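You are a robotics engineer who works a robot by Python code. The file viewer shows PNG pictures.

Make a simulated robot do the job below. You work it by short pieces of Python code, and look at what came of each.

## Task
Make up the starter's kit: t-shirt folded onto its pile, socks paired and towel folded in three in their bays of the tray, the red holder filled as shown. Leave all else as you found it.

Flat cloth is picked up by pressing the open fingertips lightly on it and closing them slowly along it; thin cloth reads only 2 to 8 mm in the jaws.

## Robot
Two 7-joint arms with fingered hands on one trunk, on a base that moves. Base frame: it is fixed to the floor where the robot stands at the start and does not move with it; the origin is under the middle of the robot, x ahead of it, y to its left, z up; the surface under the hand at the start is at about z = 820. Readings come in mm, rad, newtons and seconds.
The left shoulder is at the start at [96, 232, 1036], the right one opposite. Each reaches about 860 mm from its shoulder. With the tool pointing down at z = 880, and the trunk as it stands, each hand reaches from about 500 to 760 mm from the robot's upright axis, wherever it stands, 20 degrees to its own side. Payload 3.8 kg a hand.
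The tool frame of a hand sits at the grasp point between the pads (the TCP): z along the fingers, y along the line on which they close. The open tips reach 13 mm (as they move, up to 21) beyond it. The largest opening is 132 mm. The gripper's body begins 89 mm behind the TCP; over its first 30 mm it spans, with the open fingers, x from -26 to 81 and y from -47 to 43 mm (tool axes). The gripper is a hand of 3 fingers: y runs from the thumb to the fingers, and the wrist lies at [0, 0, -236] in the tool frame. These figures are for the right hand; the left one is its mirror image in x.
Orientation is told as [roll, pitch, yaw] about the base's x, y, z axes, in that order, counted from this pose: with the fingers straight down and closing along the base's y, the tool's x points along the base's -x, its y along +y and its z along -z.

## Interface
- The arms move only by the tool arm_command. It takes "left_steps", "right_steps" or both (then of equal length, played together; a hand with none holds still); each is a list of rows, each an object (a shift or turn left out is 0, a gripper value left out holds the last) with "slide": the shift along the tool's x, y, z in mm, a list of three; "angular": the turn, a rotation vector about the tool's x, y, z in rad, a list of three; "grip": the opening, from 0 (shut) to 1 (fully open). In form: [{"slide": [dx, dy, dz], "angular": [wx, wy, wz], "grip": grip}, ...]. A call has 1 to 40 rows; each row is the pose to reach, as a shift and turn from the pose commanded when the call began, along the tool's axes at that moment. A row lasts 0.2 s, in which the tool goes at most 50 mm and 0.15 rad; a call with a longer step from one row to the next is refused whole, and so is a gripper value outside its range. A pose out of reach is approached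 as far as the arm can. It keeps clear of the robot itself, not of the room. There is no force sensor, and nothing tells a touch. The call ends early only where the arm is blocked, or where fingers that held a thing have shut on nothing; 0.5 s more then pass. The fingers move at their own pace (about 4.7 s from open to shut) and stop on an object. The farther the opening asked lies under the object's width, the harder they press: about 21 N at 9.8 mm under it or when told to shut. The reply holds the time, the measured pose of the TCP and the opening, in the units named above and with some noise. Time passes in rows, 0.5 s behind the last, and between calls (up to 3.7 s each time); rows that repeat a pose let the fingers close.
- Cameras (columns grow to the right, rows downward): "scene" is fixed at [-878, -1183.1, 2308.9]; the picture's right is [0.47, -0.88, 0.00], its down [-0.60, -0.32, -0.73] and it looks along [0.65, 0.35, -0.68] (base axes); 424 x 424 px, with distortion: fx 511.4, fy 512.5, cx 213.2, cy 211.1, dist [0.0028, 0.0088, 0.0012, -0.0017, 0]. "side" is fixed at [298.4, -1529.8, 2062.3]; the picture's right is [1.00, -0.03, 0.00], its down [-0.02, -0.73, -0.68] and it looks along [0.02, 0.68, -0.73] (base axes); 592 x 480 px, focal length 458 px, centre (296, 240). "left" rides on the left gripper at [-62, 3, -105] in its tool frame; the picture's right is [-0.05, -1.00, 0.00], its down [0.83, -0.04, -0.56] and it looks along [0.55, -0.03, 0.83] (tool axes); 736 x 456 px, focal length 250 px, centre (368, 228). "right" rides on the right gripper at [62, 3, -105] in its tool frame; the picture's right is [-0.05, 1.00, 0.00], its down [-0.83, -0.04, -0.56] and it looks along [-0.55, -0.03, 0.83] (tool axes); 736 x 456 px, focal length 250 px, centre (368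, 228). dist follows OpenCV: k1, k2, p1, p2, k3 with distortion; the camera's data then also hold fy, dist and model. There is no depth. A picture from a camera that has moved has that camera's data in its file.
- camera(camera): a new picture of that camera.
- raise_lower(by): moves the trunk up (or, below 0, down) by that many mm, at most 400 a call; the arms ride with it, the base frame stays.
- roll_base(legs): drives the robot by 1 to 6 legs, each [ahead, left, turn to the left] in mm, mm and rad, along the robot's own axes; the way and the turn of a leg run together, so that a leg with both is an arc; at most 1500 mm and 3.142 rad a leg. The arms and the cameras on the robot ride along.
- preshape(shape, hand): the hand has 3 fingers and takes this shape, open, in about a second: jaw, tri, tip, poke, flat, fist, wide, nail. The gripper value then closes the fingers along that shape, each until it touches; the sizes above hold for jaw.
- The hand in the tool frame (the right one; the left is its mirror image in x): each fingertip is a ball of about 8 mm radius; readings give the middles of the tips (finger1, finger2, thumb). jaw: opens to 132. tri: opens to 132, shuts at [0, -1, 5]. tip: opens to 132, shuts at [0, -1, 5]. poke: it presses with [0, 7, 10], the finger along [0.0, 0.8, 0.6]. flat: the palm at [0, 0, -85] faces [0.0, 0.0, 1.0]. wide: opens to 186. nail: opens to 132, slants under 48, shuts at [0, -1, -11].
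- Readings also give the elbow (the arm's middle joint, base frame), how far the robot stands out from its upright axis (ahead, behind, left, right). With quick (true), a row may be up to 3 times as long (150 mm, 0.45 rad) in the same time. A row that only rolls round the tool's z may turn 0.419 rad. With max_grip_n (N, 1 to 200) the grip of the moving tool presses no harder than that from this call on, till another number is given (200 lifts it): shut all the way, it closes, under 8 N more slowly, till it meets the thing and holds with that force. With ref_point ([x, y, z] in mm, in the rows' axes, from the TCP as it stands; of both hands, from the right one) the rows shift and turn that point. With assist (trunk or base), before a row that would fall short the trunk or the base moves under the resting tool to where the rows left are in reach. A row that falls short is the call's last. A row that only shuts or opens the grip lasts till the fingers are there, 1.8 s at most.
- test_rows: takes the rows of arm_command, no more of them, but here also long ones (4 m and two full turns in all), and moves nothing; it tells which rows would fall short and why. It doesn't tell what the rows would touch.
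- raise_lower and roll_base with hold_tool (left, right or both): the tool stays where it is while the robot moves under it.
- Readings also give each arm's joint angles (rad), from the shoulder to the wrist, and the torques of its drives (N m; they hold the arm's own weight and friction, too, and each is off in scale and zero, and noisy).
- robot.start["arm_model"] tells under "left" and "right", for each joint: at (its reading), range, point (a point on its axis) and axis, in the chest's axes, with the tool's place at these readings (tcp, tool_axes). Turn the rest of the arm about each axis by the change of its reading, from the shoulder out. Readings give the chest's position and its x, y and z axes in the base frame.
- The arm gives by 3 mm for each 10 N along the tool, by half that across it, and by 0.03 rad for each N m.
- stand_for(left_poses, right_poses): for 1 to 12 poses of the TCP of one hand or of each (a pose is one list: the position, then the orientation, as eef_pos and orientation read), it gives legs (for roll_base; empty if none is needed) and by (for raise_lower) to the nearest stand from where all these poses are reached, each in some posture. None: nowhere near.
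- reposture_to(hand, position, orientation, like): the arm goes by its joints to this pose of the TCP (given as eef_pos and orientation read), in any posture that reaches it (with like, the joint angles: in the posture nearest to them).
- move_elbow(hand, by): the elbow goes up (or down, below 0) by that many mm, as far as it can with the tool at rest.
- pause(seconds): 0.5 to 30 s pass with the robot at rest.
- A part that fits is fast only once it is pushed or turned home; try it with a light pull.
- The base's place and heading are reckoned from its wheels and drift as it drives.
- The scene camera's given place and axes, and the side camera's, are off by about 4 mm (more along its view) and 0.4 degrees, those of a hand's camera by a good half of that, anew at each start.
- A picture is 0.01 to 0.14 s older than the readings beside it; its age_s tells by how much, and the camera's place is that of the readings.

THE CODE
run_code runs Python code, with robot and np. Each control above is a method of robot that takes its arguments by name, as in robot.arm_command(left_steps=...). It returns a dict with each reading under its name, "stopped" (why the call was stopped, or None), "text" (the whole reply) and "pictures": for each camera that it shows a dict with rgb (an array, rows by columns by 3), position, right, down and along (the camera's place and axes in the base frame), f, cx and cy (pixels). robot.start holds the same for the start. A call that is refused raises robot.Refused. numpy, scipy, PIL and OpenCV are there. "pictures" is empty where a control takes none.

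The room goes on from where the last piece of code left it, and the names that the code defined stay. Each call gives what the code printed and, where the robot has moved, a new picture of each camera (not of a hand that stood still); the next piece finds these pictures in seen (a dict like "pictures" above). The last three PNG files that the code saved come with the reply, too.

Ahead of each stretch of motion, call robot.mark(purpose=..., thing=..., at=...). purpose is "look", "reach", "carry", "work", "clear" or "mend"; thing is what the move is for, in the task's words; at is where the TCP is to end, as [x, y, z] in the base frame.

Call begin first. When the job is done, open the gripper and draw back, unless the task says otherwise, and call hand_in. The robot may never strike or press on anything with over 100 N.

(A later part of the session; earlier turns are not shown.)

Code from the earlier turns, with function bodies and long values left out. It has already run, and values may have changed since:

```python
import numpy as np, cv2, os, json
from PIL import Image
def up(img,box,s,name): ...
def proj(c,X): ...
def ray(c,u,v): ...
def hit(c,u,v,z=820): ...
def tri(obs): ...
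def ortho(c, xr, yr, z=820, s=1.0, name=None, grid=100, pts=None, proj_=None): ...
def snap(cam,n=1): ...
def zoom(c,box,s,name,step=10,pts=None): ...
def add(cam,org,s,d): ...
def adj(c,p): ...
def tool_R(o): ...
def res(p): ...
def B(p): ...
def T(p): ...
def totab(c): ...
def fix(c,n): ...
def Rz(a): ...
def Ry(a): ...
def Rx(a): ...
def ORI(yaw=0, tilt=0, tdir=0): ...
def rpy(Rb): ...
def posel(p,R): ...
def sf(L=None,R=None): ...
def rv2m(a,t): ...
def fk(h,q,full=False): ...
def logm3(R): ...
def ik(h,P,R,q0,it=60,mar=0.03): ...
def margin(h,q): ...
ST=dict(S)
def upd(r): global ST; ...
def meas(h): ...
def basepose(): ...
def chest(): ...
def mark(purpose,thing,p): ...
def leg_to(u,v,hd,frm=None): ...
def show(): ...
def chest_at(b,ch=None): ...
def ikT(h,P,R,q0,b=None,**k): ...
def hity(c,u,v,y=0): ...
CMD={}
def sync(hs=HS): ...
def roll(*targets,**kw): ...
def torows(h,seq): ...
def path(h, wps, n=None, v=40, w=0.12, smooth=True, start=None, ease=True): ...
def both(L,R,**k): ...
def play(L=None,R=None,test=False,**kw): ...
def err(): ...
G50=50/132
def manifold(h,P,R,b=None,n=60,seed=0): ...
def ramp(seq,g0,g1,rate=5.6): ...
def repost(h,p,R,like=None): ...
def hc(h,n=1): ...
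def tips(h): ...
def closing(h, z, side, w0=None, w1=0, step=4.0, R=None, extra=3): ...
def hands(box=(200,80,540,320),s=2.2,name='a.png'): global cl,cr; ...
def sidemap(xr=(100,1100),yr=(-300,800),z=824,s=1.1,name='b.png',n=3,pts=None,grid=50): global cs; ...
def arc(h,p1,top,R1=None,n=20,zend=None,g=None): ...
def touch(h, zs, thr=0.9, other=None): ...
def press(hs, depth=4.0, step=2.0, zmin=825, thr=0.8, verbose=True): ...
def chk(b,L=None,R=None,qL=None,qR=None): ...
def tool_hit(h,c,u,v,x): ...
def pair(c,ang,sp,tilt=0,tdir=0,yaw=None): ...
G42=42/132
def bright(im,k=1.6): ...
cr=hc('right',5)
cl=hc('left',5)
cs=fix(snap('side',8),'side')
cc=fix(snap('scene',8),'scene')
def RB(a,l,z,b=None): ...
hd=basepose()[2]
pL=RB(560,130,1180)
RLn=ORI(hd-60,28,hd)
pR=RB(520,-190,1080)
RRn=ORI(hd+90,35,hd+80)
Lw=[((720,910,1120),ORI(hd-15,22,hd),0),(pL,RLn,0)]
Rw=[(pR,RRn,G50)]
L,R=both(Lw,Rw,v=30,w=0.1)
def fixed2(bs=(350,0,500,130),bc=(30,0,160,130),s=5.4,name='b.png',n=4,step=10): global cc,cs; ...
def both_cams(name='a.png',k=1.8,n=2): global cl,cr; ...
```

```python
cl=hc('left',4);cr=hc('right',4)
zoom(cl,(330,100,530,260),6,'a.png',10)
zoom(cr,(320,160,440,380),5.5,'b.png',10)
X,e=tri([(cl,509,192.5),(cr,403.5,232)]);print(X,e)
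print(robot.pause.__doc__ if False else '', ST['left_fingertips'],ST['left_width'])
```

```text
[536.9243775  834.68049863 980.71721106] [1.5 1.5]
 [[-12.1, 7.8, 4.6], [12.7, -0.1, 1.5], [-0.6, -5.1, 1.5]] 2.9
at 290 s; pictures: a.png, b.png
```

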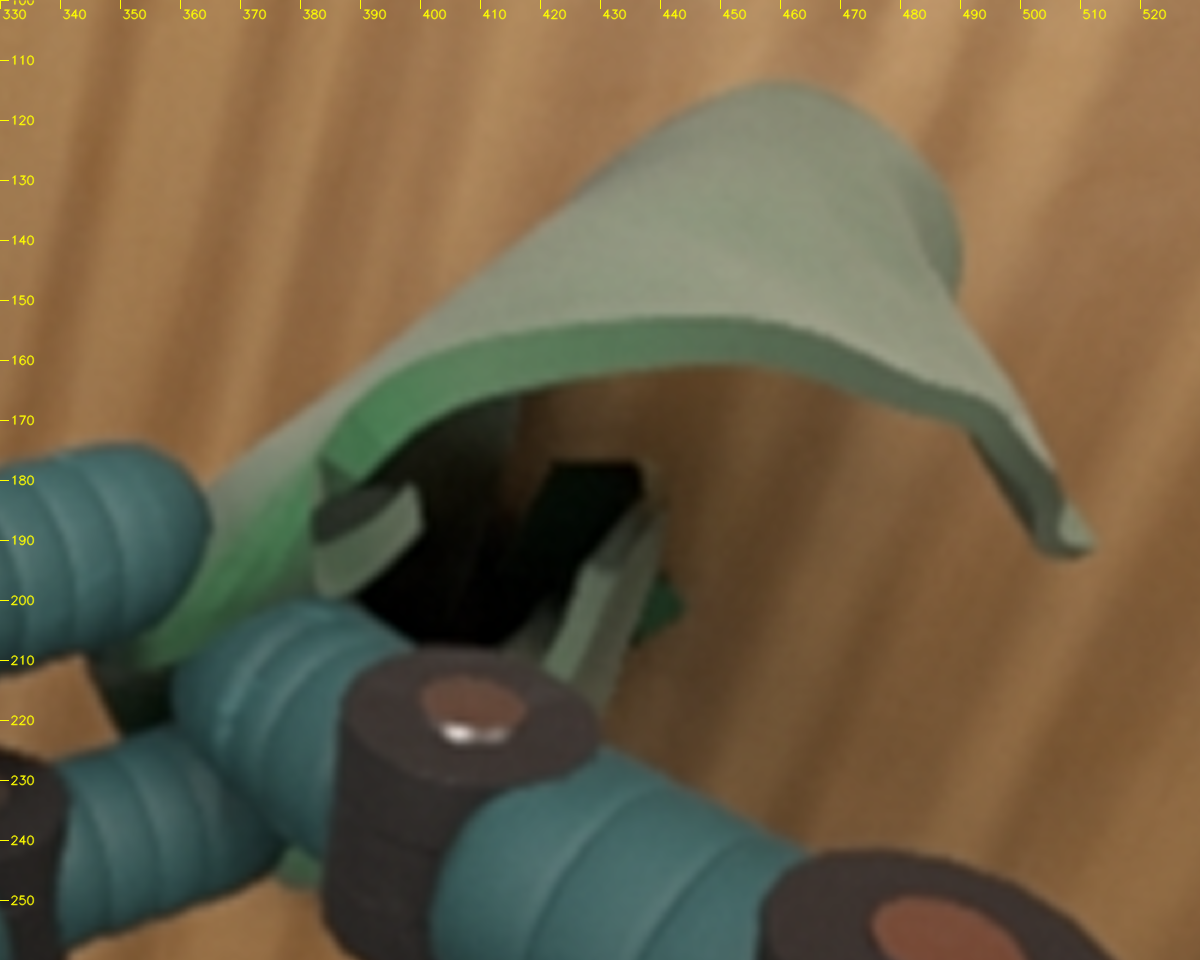

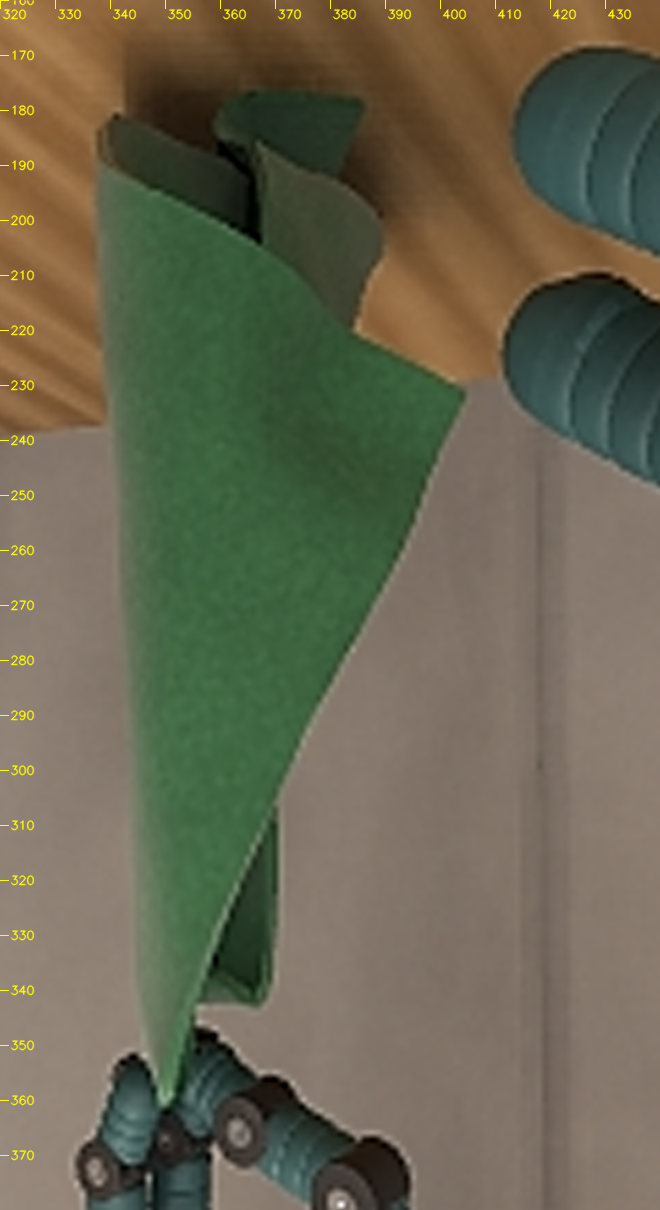

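```python
def dens(P,n=20):
    P=np.array(P,float); return np.vstack([np.linspace(P[i],P[i+1],n,endpoint=False) for i in range(len(P)-1)]+[P[-1:]])
def curve3(c1,P1,c2,P2):
    D=dens(P2); out=[]
    for p in P1:
        best=None
        for q in D:
            d1=ray(c1,*p); d2=ray(c2,*q); n=np.cross(d1,d2); e=abs((c2['position']-c1['position'])@n)/np.linalg.norm(n)
            if best is None or e<best[0]: best=(e,q)
        X,_=tri([(c1,*p),(c2,*best[1])]); out.append(X); print(p,np.round(best[1],1),np.round(X,1),round(best[0],1))
    return np.array(out)
eB=curve3(cr,[(403.5,232),(399,245),(394,259),(385,277),(375,295),(369,308),(360,328)],cl,[(507,192),(503,181),(493,169),(480,165),(465,158),(450,157),(420,158),(400,163),(386,177)])
print()
eL=curve3(cr,[(394,226),(384,220),(375,210),(367,204),(350,196)],cl,[(511,191),(506,180),(498,165),(489,148),(490,140),(482,124),(470,116),(460,113),(445,117)])
print(tips('left'))
```

```text
(403.5, 232) [506.6 190.9] [538.4 834.4 980.3] 0.0
(399, 245) [505.4 187.6] [ 543.8  829.1 1004.3] 0.1
(394, 259) [504.  183.8] [ 549.4  823.7 1028.8] 0.2
(385, 277) [497.5 174.4] [ 560.1  815.5 1058.5] 0.1
(375, 295) [483.9 166.2] [ 573.   810.9 1086.1] 0.0
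(369, 308) [473.2 161.8] [ 580.7  809.1 1105.1] 0.1
(360, 328) [450.8 157. ] [ 592.8  808.5 1133.3] 0.1

(394, 226) [502.4 173.2] [549.2 818.6 974.5] 0.3
(384, 220) [494.4 158.2] [562.4 806.2 967.2] 0.1
(375, 210) [489.6 143.2] [573.  792.4 953.9] 0.0
(367, 204) [485.6 131.2] [582.2 780.8 947.2] 0.3
(350, 196) [468.  115.4] [608.1 767.9 934.6] 0.1
[[ 626.87601535  831.19583374 1181.86908532]
 [ 616.16312839  854.27347297 1175.56697292]
 [ 612.92537879  840.47923327 1176.62807086]]
at 290 s; pictures: none, as the robot has not moved
```

```python
pL=RB(670,30,1195); RLn=ORI(hd-20,35,hd-10)
pR=RB(520,-85,1040); RRn=ORI(hd+14,65,hd+14)
chk(basepose(),L=[(pL,RLn)],R=[(pR,RRn)])
L,R=both([(pL,RLn,0)],[(pR,RRn,G50)],v=30,w=0.11)
r=play(L=L,R=R,test=True)
print(robot.start['arm_model']['right'][5] if isinstance(robot.start['arm_model']['right'],list) else robot.start['arm_model']['right'].keys())
```

```text
left [ 683.  709. 1195.] e 0.0 q [ 2.3   0.72 -1.25  1.11 -1.68  1.47 -0.99] mar 0.53 elbow [ 483. 1045. 1280.]
   right [ 501.  657. 1040.] e 0.4 q [ 1.29  0.88 -0.69  2.45 -2.74  1.66  2.72] mar 0.06 elbow [ 198.  427. 1019.]
TEST 15 rows: every row is in reach
left fingertips at the last pose, as now bent (base frame): [[917.0, 384.0, 1199.0], [900.0, 400.0, 1187.0], [900.0, 388.0, 1193.0]]
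right fingertips at the last pose, as now bent (base frame): [[732.0, 441.0, 1027.0], [740.0, 436.0, 1049.0], [701.0, 382.0, 1038.0]]
dict_keys(['at', 'range', 'point', 'axis', 'slides', 'tcp', 'tool_axes'])
at 290 s; pictures: scene, side
```

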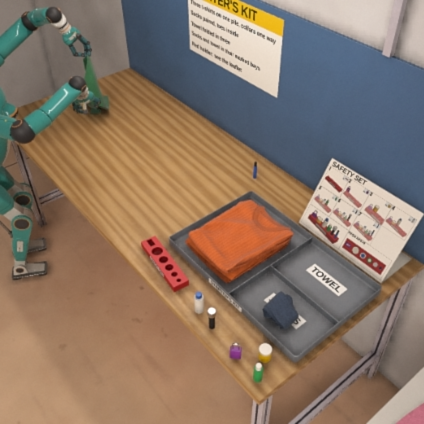

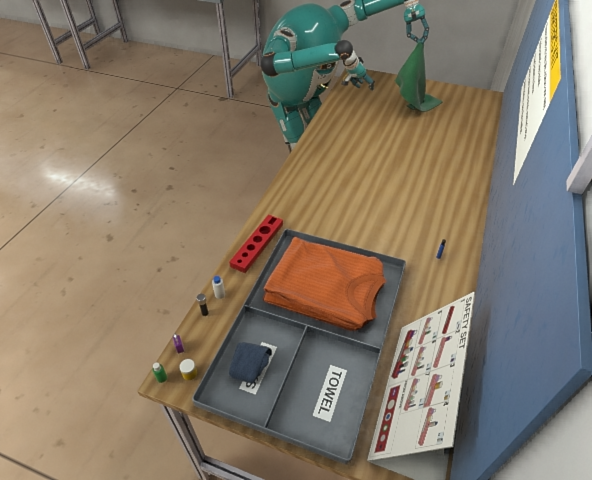

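```python
pL=RB(650,70,1195); RLn=ORI(hd+10,33,hd-10)
pR=RB(575,-105,1055); RRn=ORI(hd+47,55,hd+47)
chk(basepose(),L=[(pL,RLn)],R=[(pR,RRn),(RB(680,0,990),RRn)])
L,R=both([(pL,RLn,0)],[(pR,RRn,G50)],v=30,w=0.1)
r=play(L=L,R=R,test=True)
if 'every row' in r['text']:
    mark('reach','towel',pR)
    play(L=L,R=R); show(); both_cams(); fixed2((360,10,510,140),(40,10,170,140)); print(ST['left_fingertips'])
```

```text
left [ 679.  753. 1195.] e 0.0 q [ 2.29  0.84 -1.24  1.25 -1.63  1.52 -0.46] mar 0.49 elbow [ 490. 1086. 1281.]
   right [ 545.  618. 1055.] e 0.0 q [ 1.74  1.41 -1.16  2.03 -1.69  0.66  1.94] mar 0.48 elbow [ 118.  375. 1182.]
   right [681. 677. 990.] e 0.0 q [ 1.75  0.92 -1.25  1.54 -1.83  0.62  1.89] mar 0.97 elbow [ 248.  444. 1131.]
TEST 16 rows: every row is in reach
left fingertips at the last pose, as now bent (base frame): [[933.0, 434.0, 1195.0], [908.0, 439.0, 1188.0], [915.0, 429.0, 1194.0]]
right fingertips at the last pose, as now bent (base frame): [[737.0, 392.0, 1042.0], [750.0, 393.0, 1062.0], [746.0, 327.0, 1053.0]]
t 293.7 base [ 49.  927.4 -21.6] stopped None
  left [ 678.7  753.6 1195.3] z [ 0.47 -0.29 -0.84] y [ 0.25  0.95 -0.19] w 1.8 q [ 2.22  0.83 -1.13  1.26 -1.72  1.57 -0.46]
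  right [ 544.5  617.7 1054.8] z [ 0.74  0.35 -0.57] y [-0.43  0.9   0.  ] w 48.2 q [ 1.71  1.39 -1.15  2.03 -1.7   0.66  1.94]
[[-12.4, 8.9, 3.7], [12.7, -0.1, 1.5], [-0.6, -5.1, 1.5]]
at 295 s; pictures: scene, right, left, side, a.png, b.png
```

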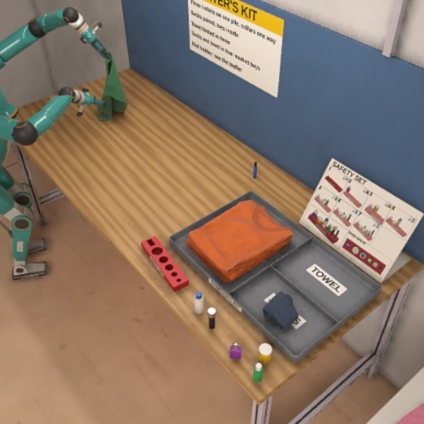

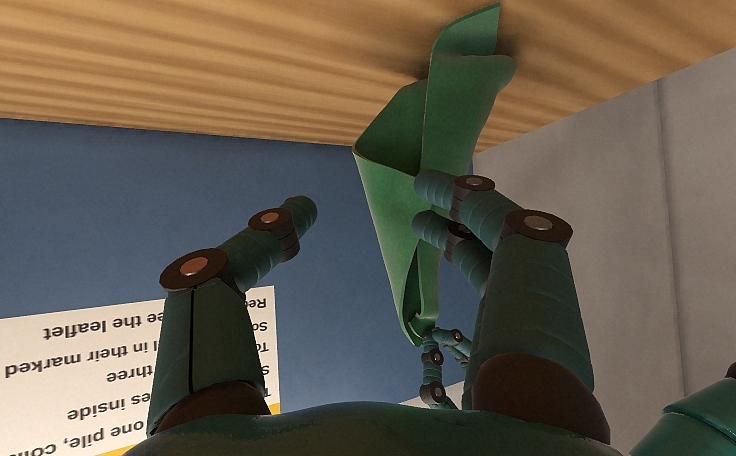

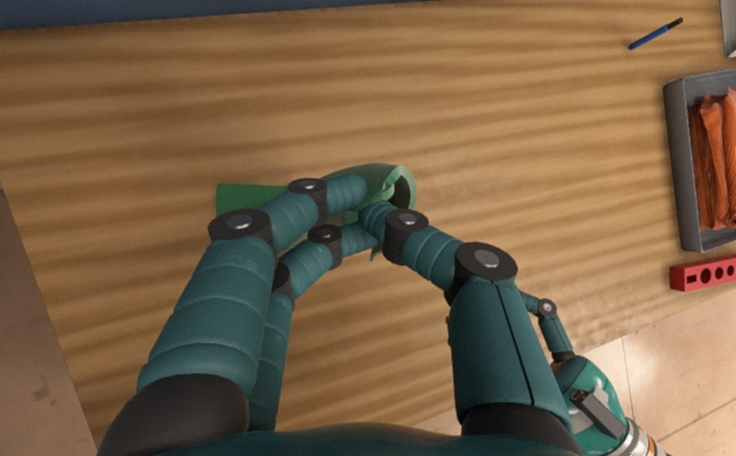

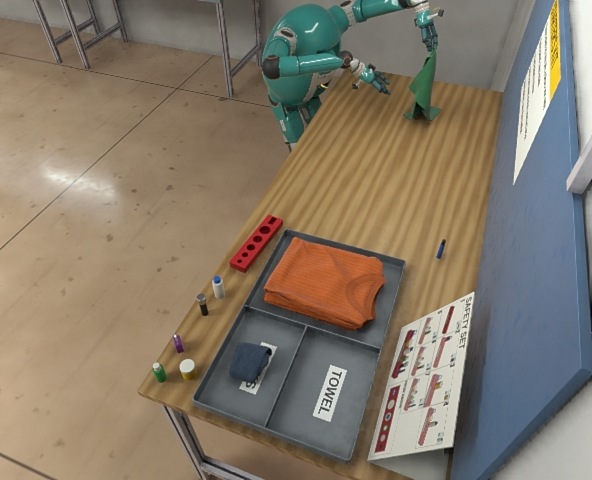

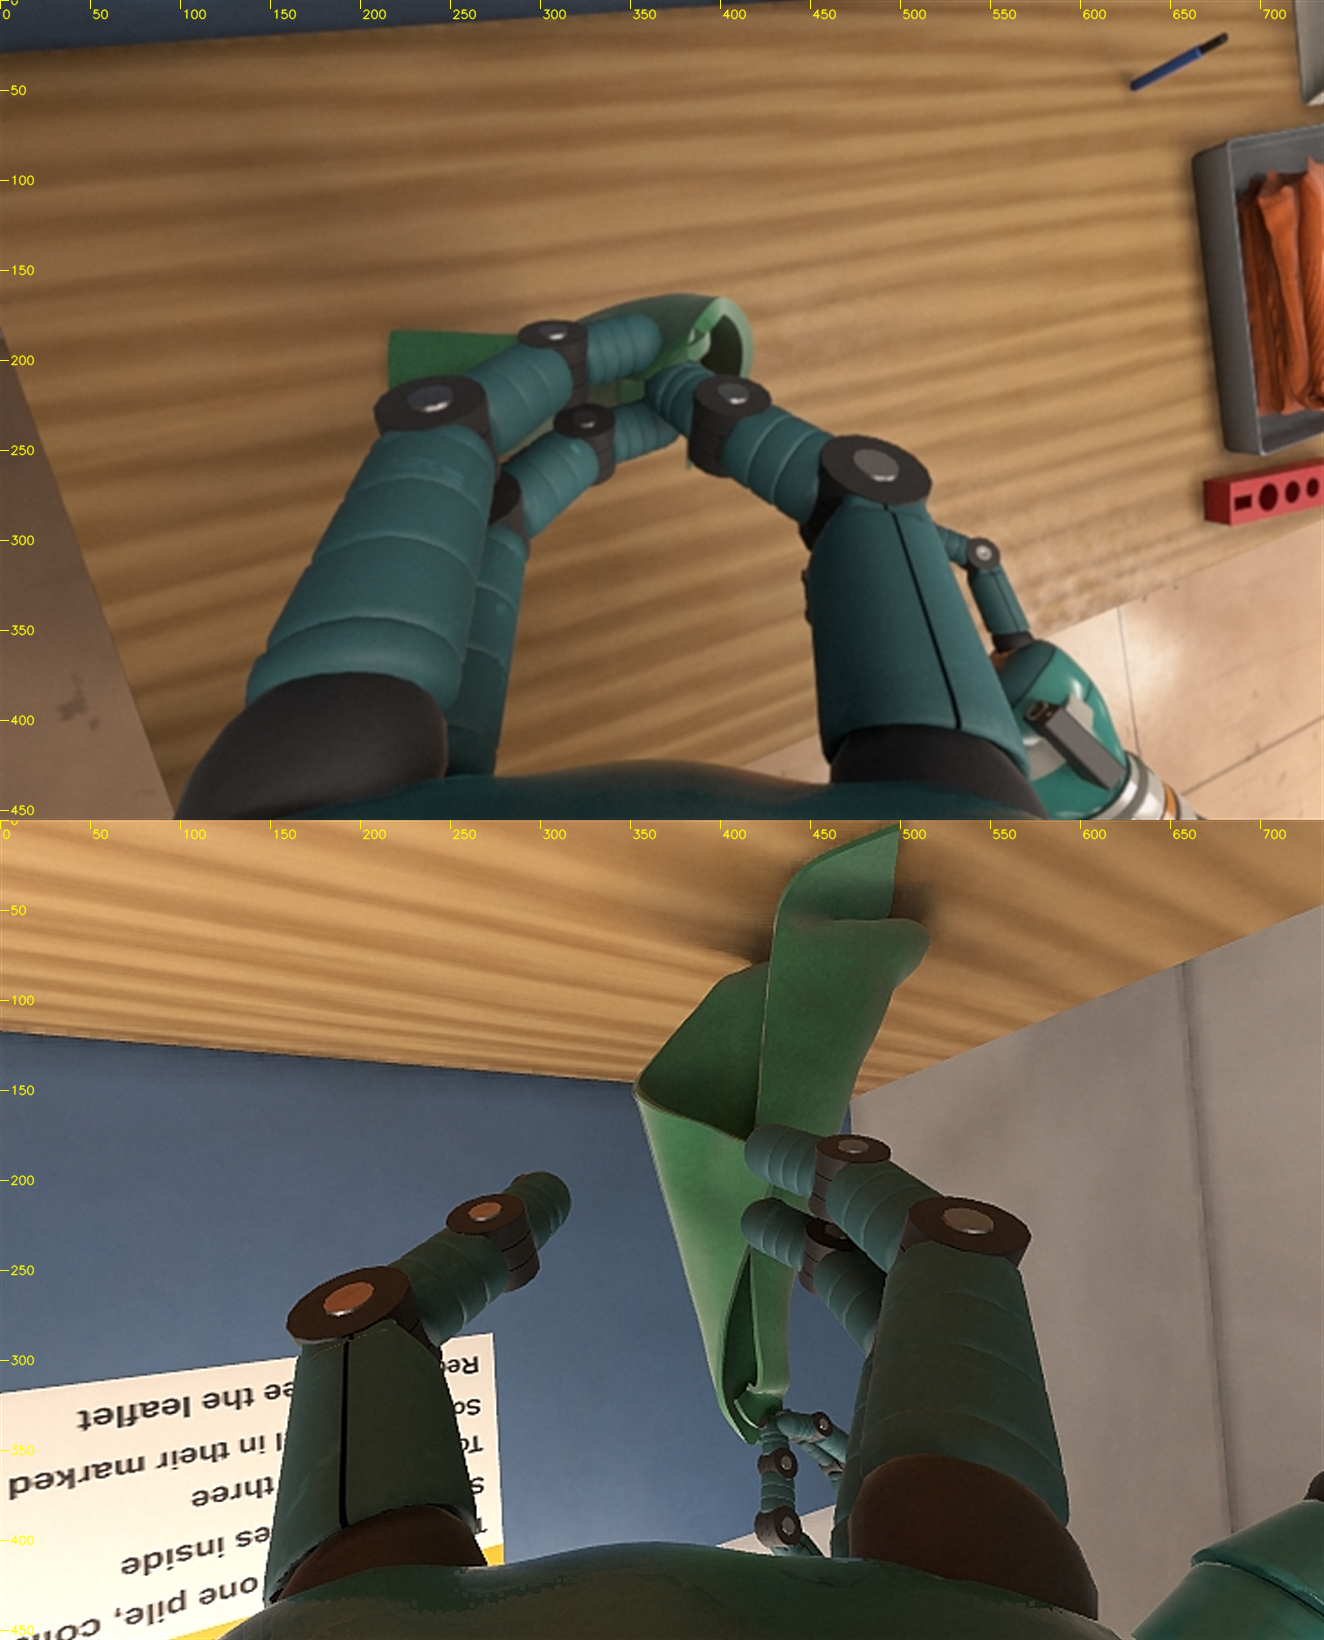

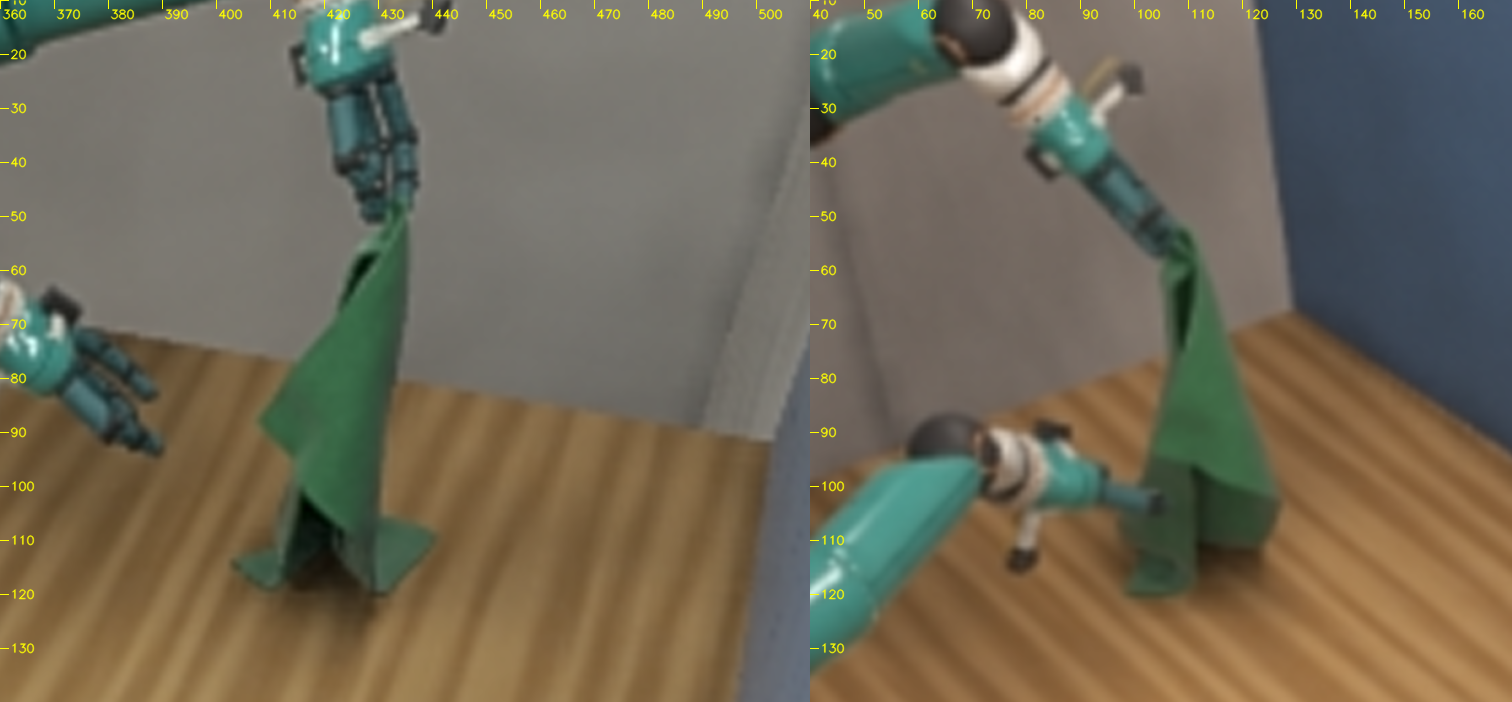

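```python
cl=hc('left',4);cr=hc('right',4)
cs=fix(snap('side',6),'side'); cc=fix(snap('scene',6),'scene')
OFF=np.array([-29,48,0.])
def odo(c):
    c=dict(c); c['position']=c['position']+OFF; return c
print('grasp',tri([(cs,433,48),(cc,109,53)]),tips('left'))
print('corner',tri([(odo(cs),407.8,88),(odo(cc),102.5,95)]),tri([(odo(cs),407.8,88),(odo(cc),102.5,95),(cl,382.5,260)]))
print('pleat',tri([(odo(cs),429,110),(odo(cc),126.5,102),(cr,352,150)]))
a=zoom(cl,(340,150,440,280),6,None,10); b=zoom(cr,(340,130,470,260),6,None,10)
Image.fromarray(np.hstack([a,b])).save('a.png')
e=curve3(cr,[(414,177),(400,172),(385,167),(370,161),(358,155)],odo(cs),[(407.8,88),(412,93),(414.5,97),(416,101),(422,106),(428,110)])
e=curve3(cr,[(418,240),(410,260),(404,285),(402,305)],odo(cs),[(407.8,88),(411,81),(416,74),(422,67),(427,60)])
```

```text
grasp (array([ 717.15422968,  686.41355772, 1202.60374752]), array([0.7, 0.7])) [[ 693.16784695  759.46512382 1196.96633871]
 [ 668.62101813  754.59287502 1187.5024924 ]
 [ 678.6455813   748.22195251 1195.30053572]]
corner (array([ 615.00296333,  729.88250765, 1007.38239552]), array([1.2, 1.2])) (array([ 612.55136576,  711.85160189, 1017.2056821 ]), array([4.7, 5.5, 2.7]))
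pleat (array([726.16016772, 682.02762672, 951.08341259]), array([6.4, 8.8, 6.5]))
(414, 177) [409.7  90.2] [ 628.2  704.  1013.2] 0.4
(400, 172) [412.1  93.2] [ 641.9  697.4 1005.2] 0.3
(385, 167) [414.   96.2] [653.6 687.4 997.9] 0.2
(370, 161) [415.4  99.4] [663.5 675.7 990.1] 0.1
(358, 155) [418.4 103. ] [680.2 669.5 979.2] 0.2
(418, 240) [413.2  77.8] [ 633.   708.2 1071.8] 0.5
(410, 260) [415.8  74.4] [ 641.3  703.8 1091.4] 0.0
(404, 285) [420.2  69.1] [ 655.6  704.2 1117.9] 0.5
(402, 305) [424.5  63.5] [ 668.6  708.7 1142.5] 0.5
at 297 s; pictures: a.png
```

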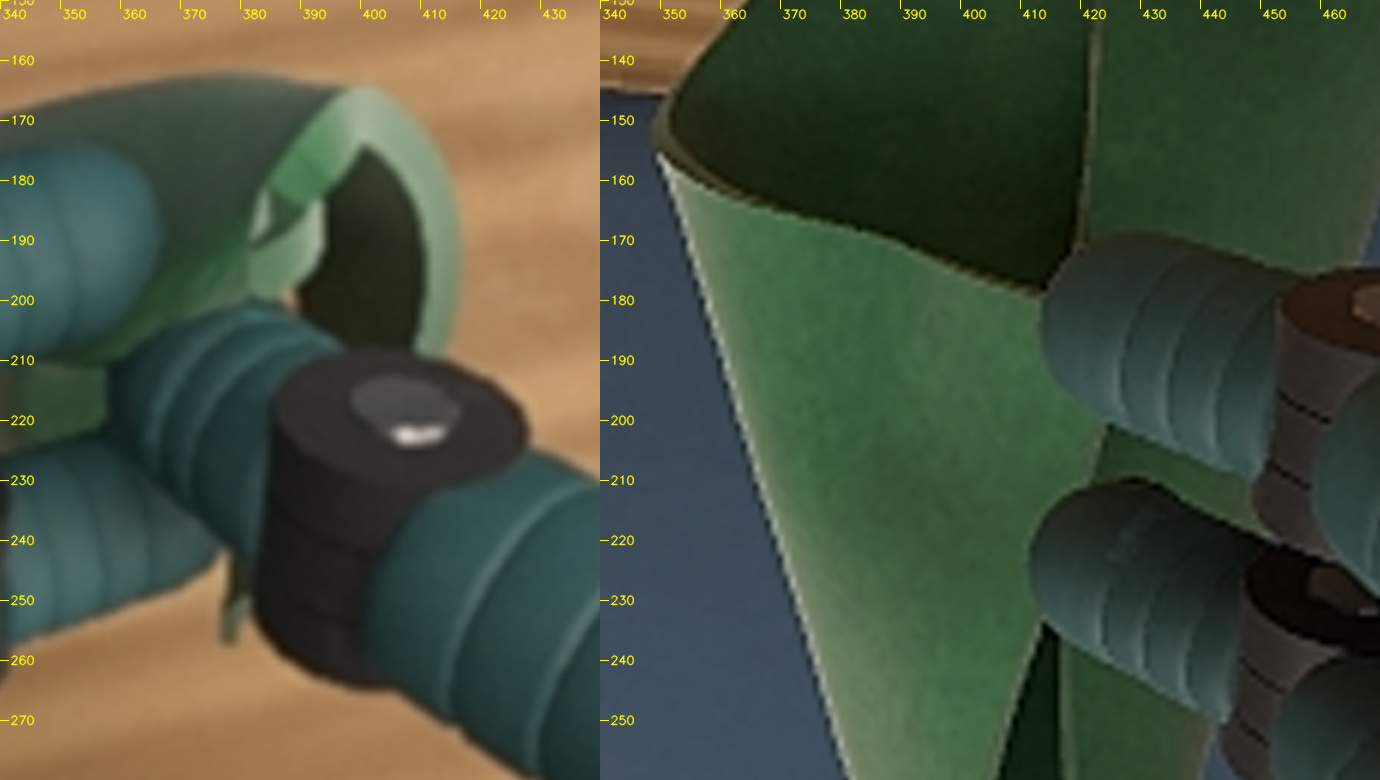

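```python
RG=ORI(-2,58,4)
pg=np.array([632,704,1030.])
pre=pg-RG[:,2]*55
chk(basepose(),R=[(pre,RG),(pg,RG)])
R=path('right',[(pre,RG,G42)],v=22,w=0.08)
r=play(R=R+path('right',[(pg,RG,G42)],start=R[-1]),test=True)
if 'every row' in r['text']:
    mark('reach','towel',pg)
    play(R=R); show(); both_cams(); fixed2((360,10,510,140),(40,10,170,140)); print(ST['left_fingertips'])
```

```text
right [ 585.  701. 1059.] e 0.4 q [ 1.59  0.88 -0.85  2.09 -2.42  1.35  2.7 ] mar 0.3 elbow [ 242.  441. 1091.]
   right [ 632.  704. 1030.] e 0.2 q [ 1.49  0.71 -0.77  1.91 -2.53  1.32  2.55] mar 0.33 elbow [ 260.  472. 1043.]
TEST 11 rows: every row is in reach
right fingertips at the last pose, as now bent (base frame): [[865.0, 437.0, 1020.0], [876.0, 431.0, 1041.0], [845.0, 373.0, 1025.0]]
t 298.9 base [ 49.  927.4 -21.6] stopped None
  left [ 679.2  753.2 1194.3] z [ 0.47 -0.29 -0.84] y [ 0.25  0.95 -0.18] w 1.8 q [ 2.22  0.83 -1.13  1.26 -1.72  1.57 -0.46]
  right [ 585.6  700.7 1059. ] z [ 0.85  0.06 -0.53] y [-0.01  1.    0.09] w 42.1 q [ 1.75  0.97 -1.08  2.09 -2.38  1.21  2.86]
[[-12.4, 8.9, 3.7], [12.7, -0.1, 1.5], [-0.6, -5.1, 1.5]]
at 300 s; pictures: scene, right, side, a.png, b.png
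```

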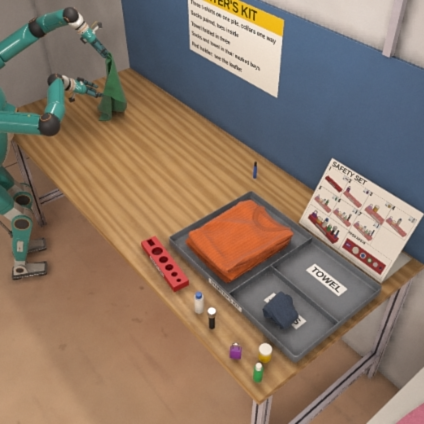

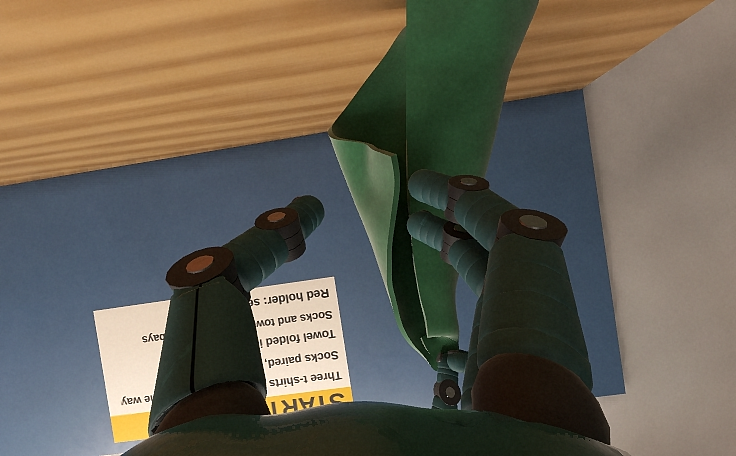

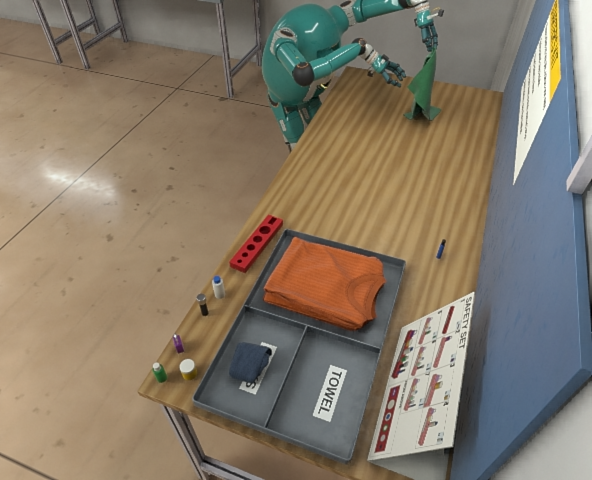

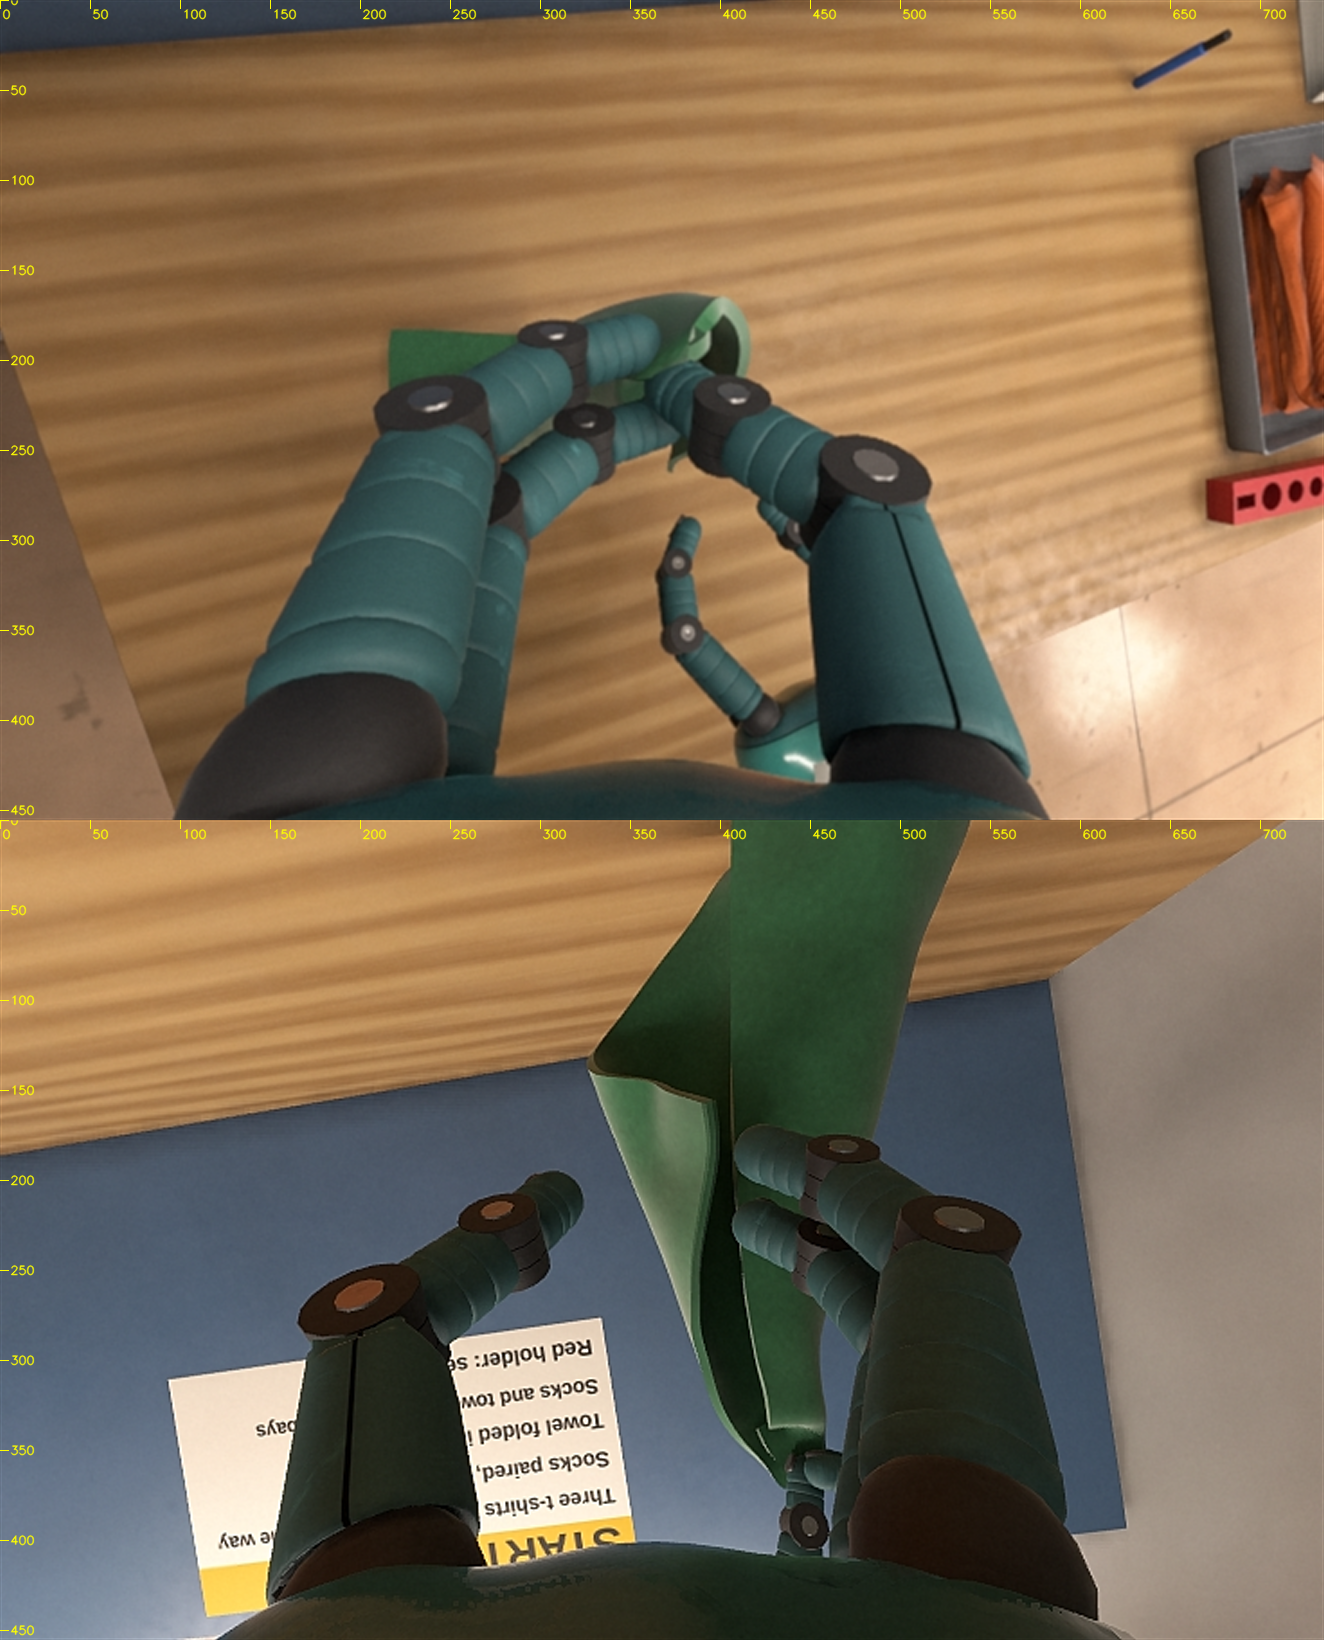

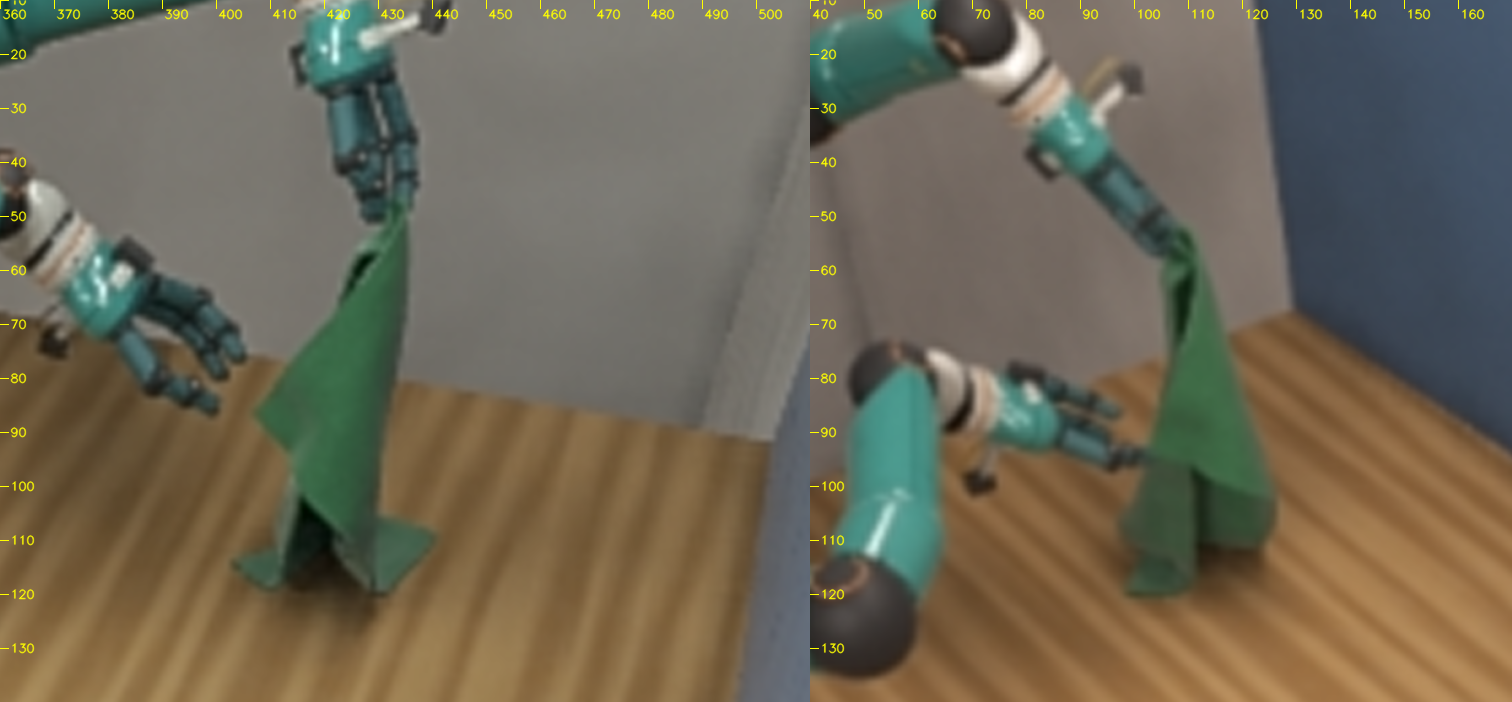

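```python
cl=hc('left',1);cr=hc('right',1)
a=zoom(cl,(340,220,460,330),6,None,10,pts=list(tips('right'))); b=zoom(cr,(320,120,450,230),6,None,10)
Image.fromarray(np.hstack([a,b])).save('a.png')
zoom(cr,(380,290,480,400),8,'b.png',10)
X,e=tri([(cl,372,261),(cr,396,155)]); p,Rm=meas('right'); print(X,e,Rm.T@(X-p))
X2,e=tri([(odo(cs),407.5,86.5),(cr,396,155)]); print(X2,e,Rm.T@(X2-p))
X3,e=tri([(odo(cs),403,76),(cl,383,293)]); print(X3,e,tips('right'))
```

```text
[ 616.99486532  723.20601433 1024.96422529] [0.5 0.5] [13.56122579 18.83881811 45.95929336]
[ 614.21513994  721.13083136 1023.26620508] [2.7 2.7] [16.3229568  16.64491553 44.38571033]
[ 587.01993719  726.29561508 1062.25478318] [2. 2.] [[ 582.99491042  731.29553522 1048.69808427]
 [ 595.59949652  730.74977067 1069.86495816]
 [ 589.72468436  670.93570565 1054.72976047]]
at 300 s; pictures: a.png, b.png
```

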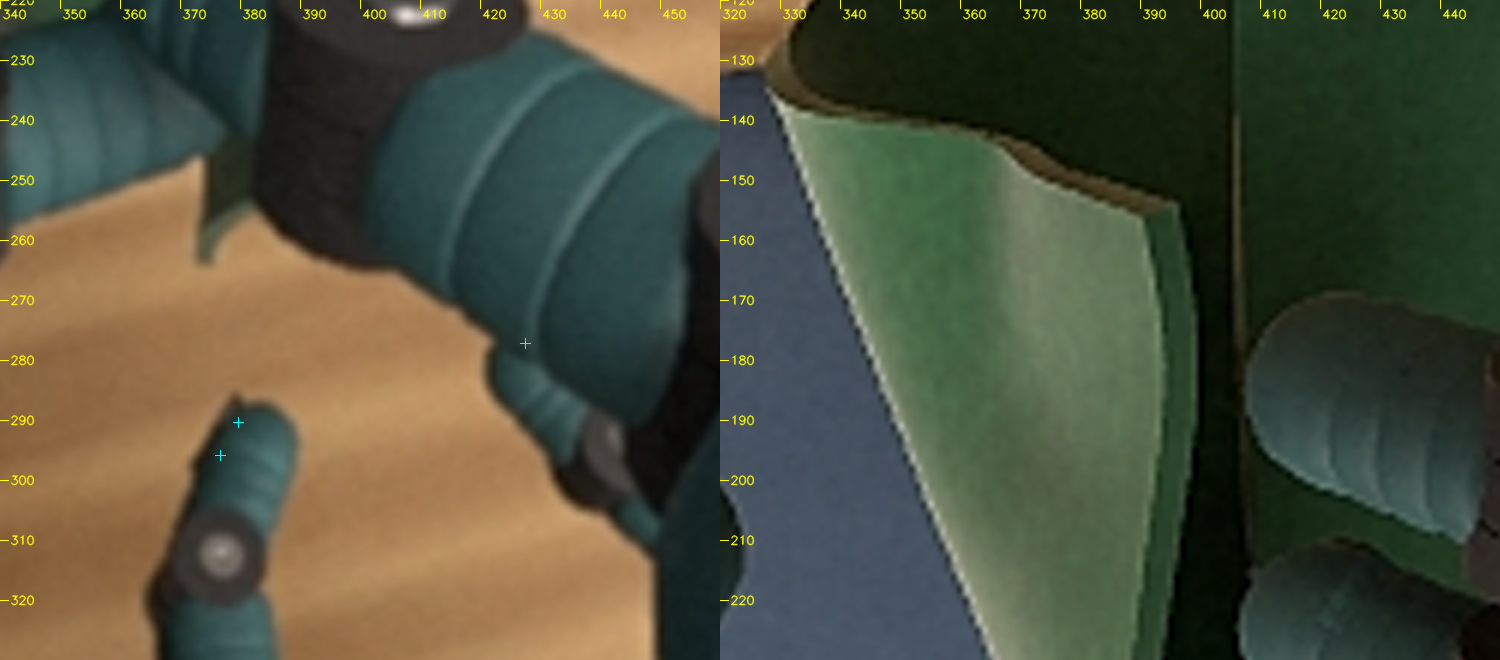

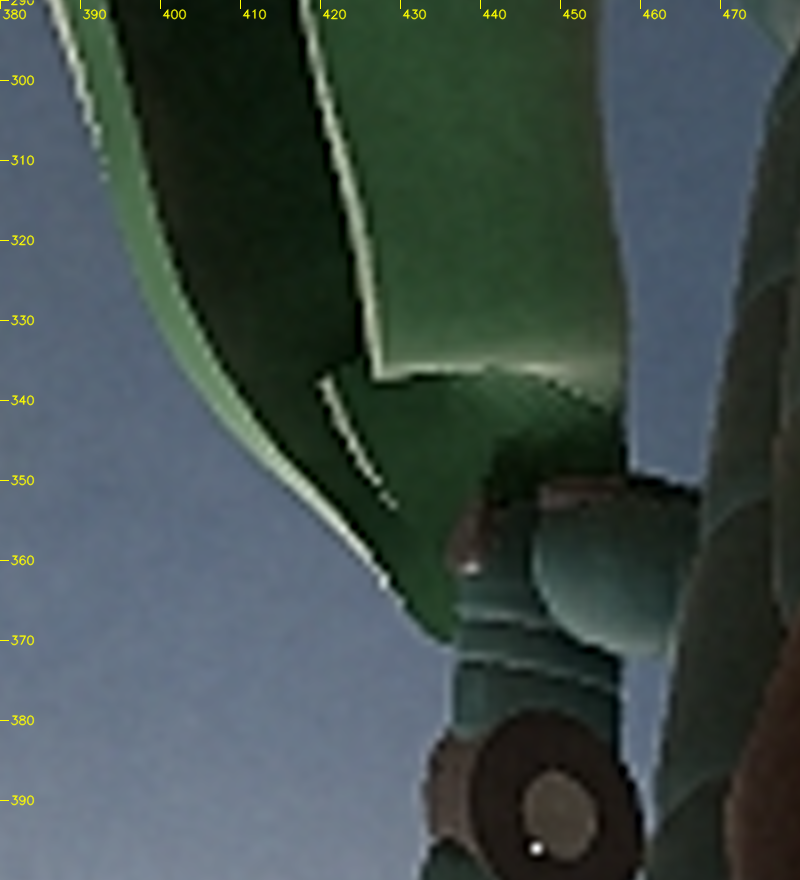

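```python
p,Rm=CMD['right']
pg=p+Rm@np.array([-9,7,55.])
mark('reach','towel',pg)
R=path('right',[(p+Rm@np.array([-6,7,25.]),Rm,G42),(pg,Rm,G42)],v=16)
play(R=R)
cl=hc('left',1);cr=hc('right',1)
a1=zoom(cl,(330,200,450,310),5,None,0); b1=zoom(cr,(300,130,450,240),5,None,0)
play(R=closing('right',pg[2],0,step=5.5,extra=2)); show(); print(ST['right_fingertips'])
cl=hc('left',1);cr=hc('right',1)
a2=zoom(cl,(330,200,450,310),5,None,0); b2=zoom(cr,(300,130,450,240),5,None,0)
Image.fromarray(np.vstack([np.hstack([a1,b1]),np.hstack([a2,b2])])).save('a.png')
```

```text
t 305.7 base [ 49.  927.4 -21.6] stopped None
  left [ 678.7  753.3 1195.2] z [ 0.47 -0.29 -0.84] y [ 0.25  0.95 -0.19] w 1.8 q [ 2.22  0.83 -1.13  1.26 -1.72  1.57 -0.46]
  right [ 636.4  709.6 1038.5] z [ 0.85  0.06 -0.53] y [-0.01  1.    0.09] w 6.1 q [ 1.7   0.83 -1.06  1.88 -2.44  1.16  2.75]
[[12.2, 8.4, 2.3], [-11.1, 6.8, 3.1], [-0.3, -5.5, 1.8]]
at 306 s; pictures: scene, right, side, a.png
```

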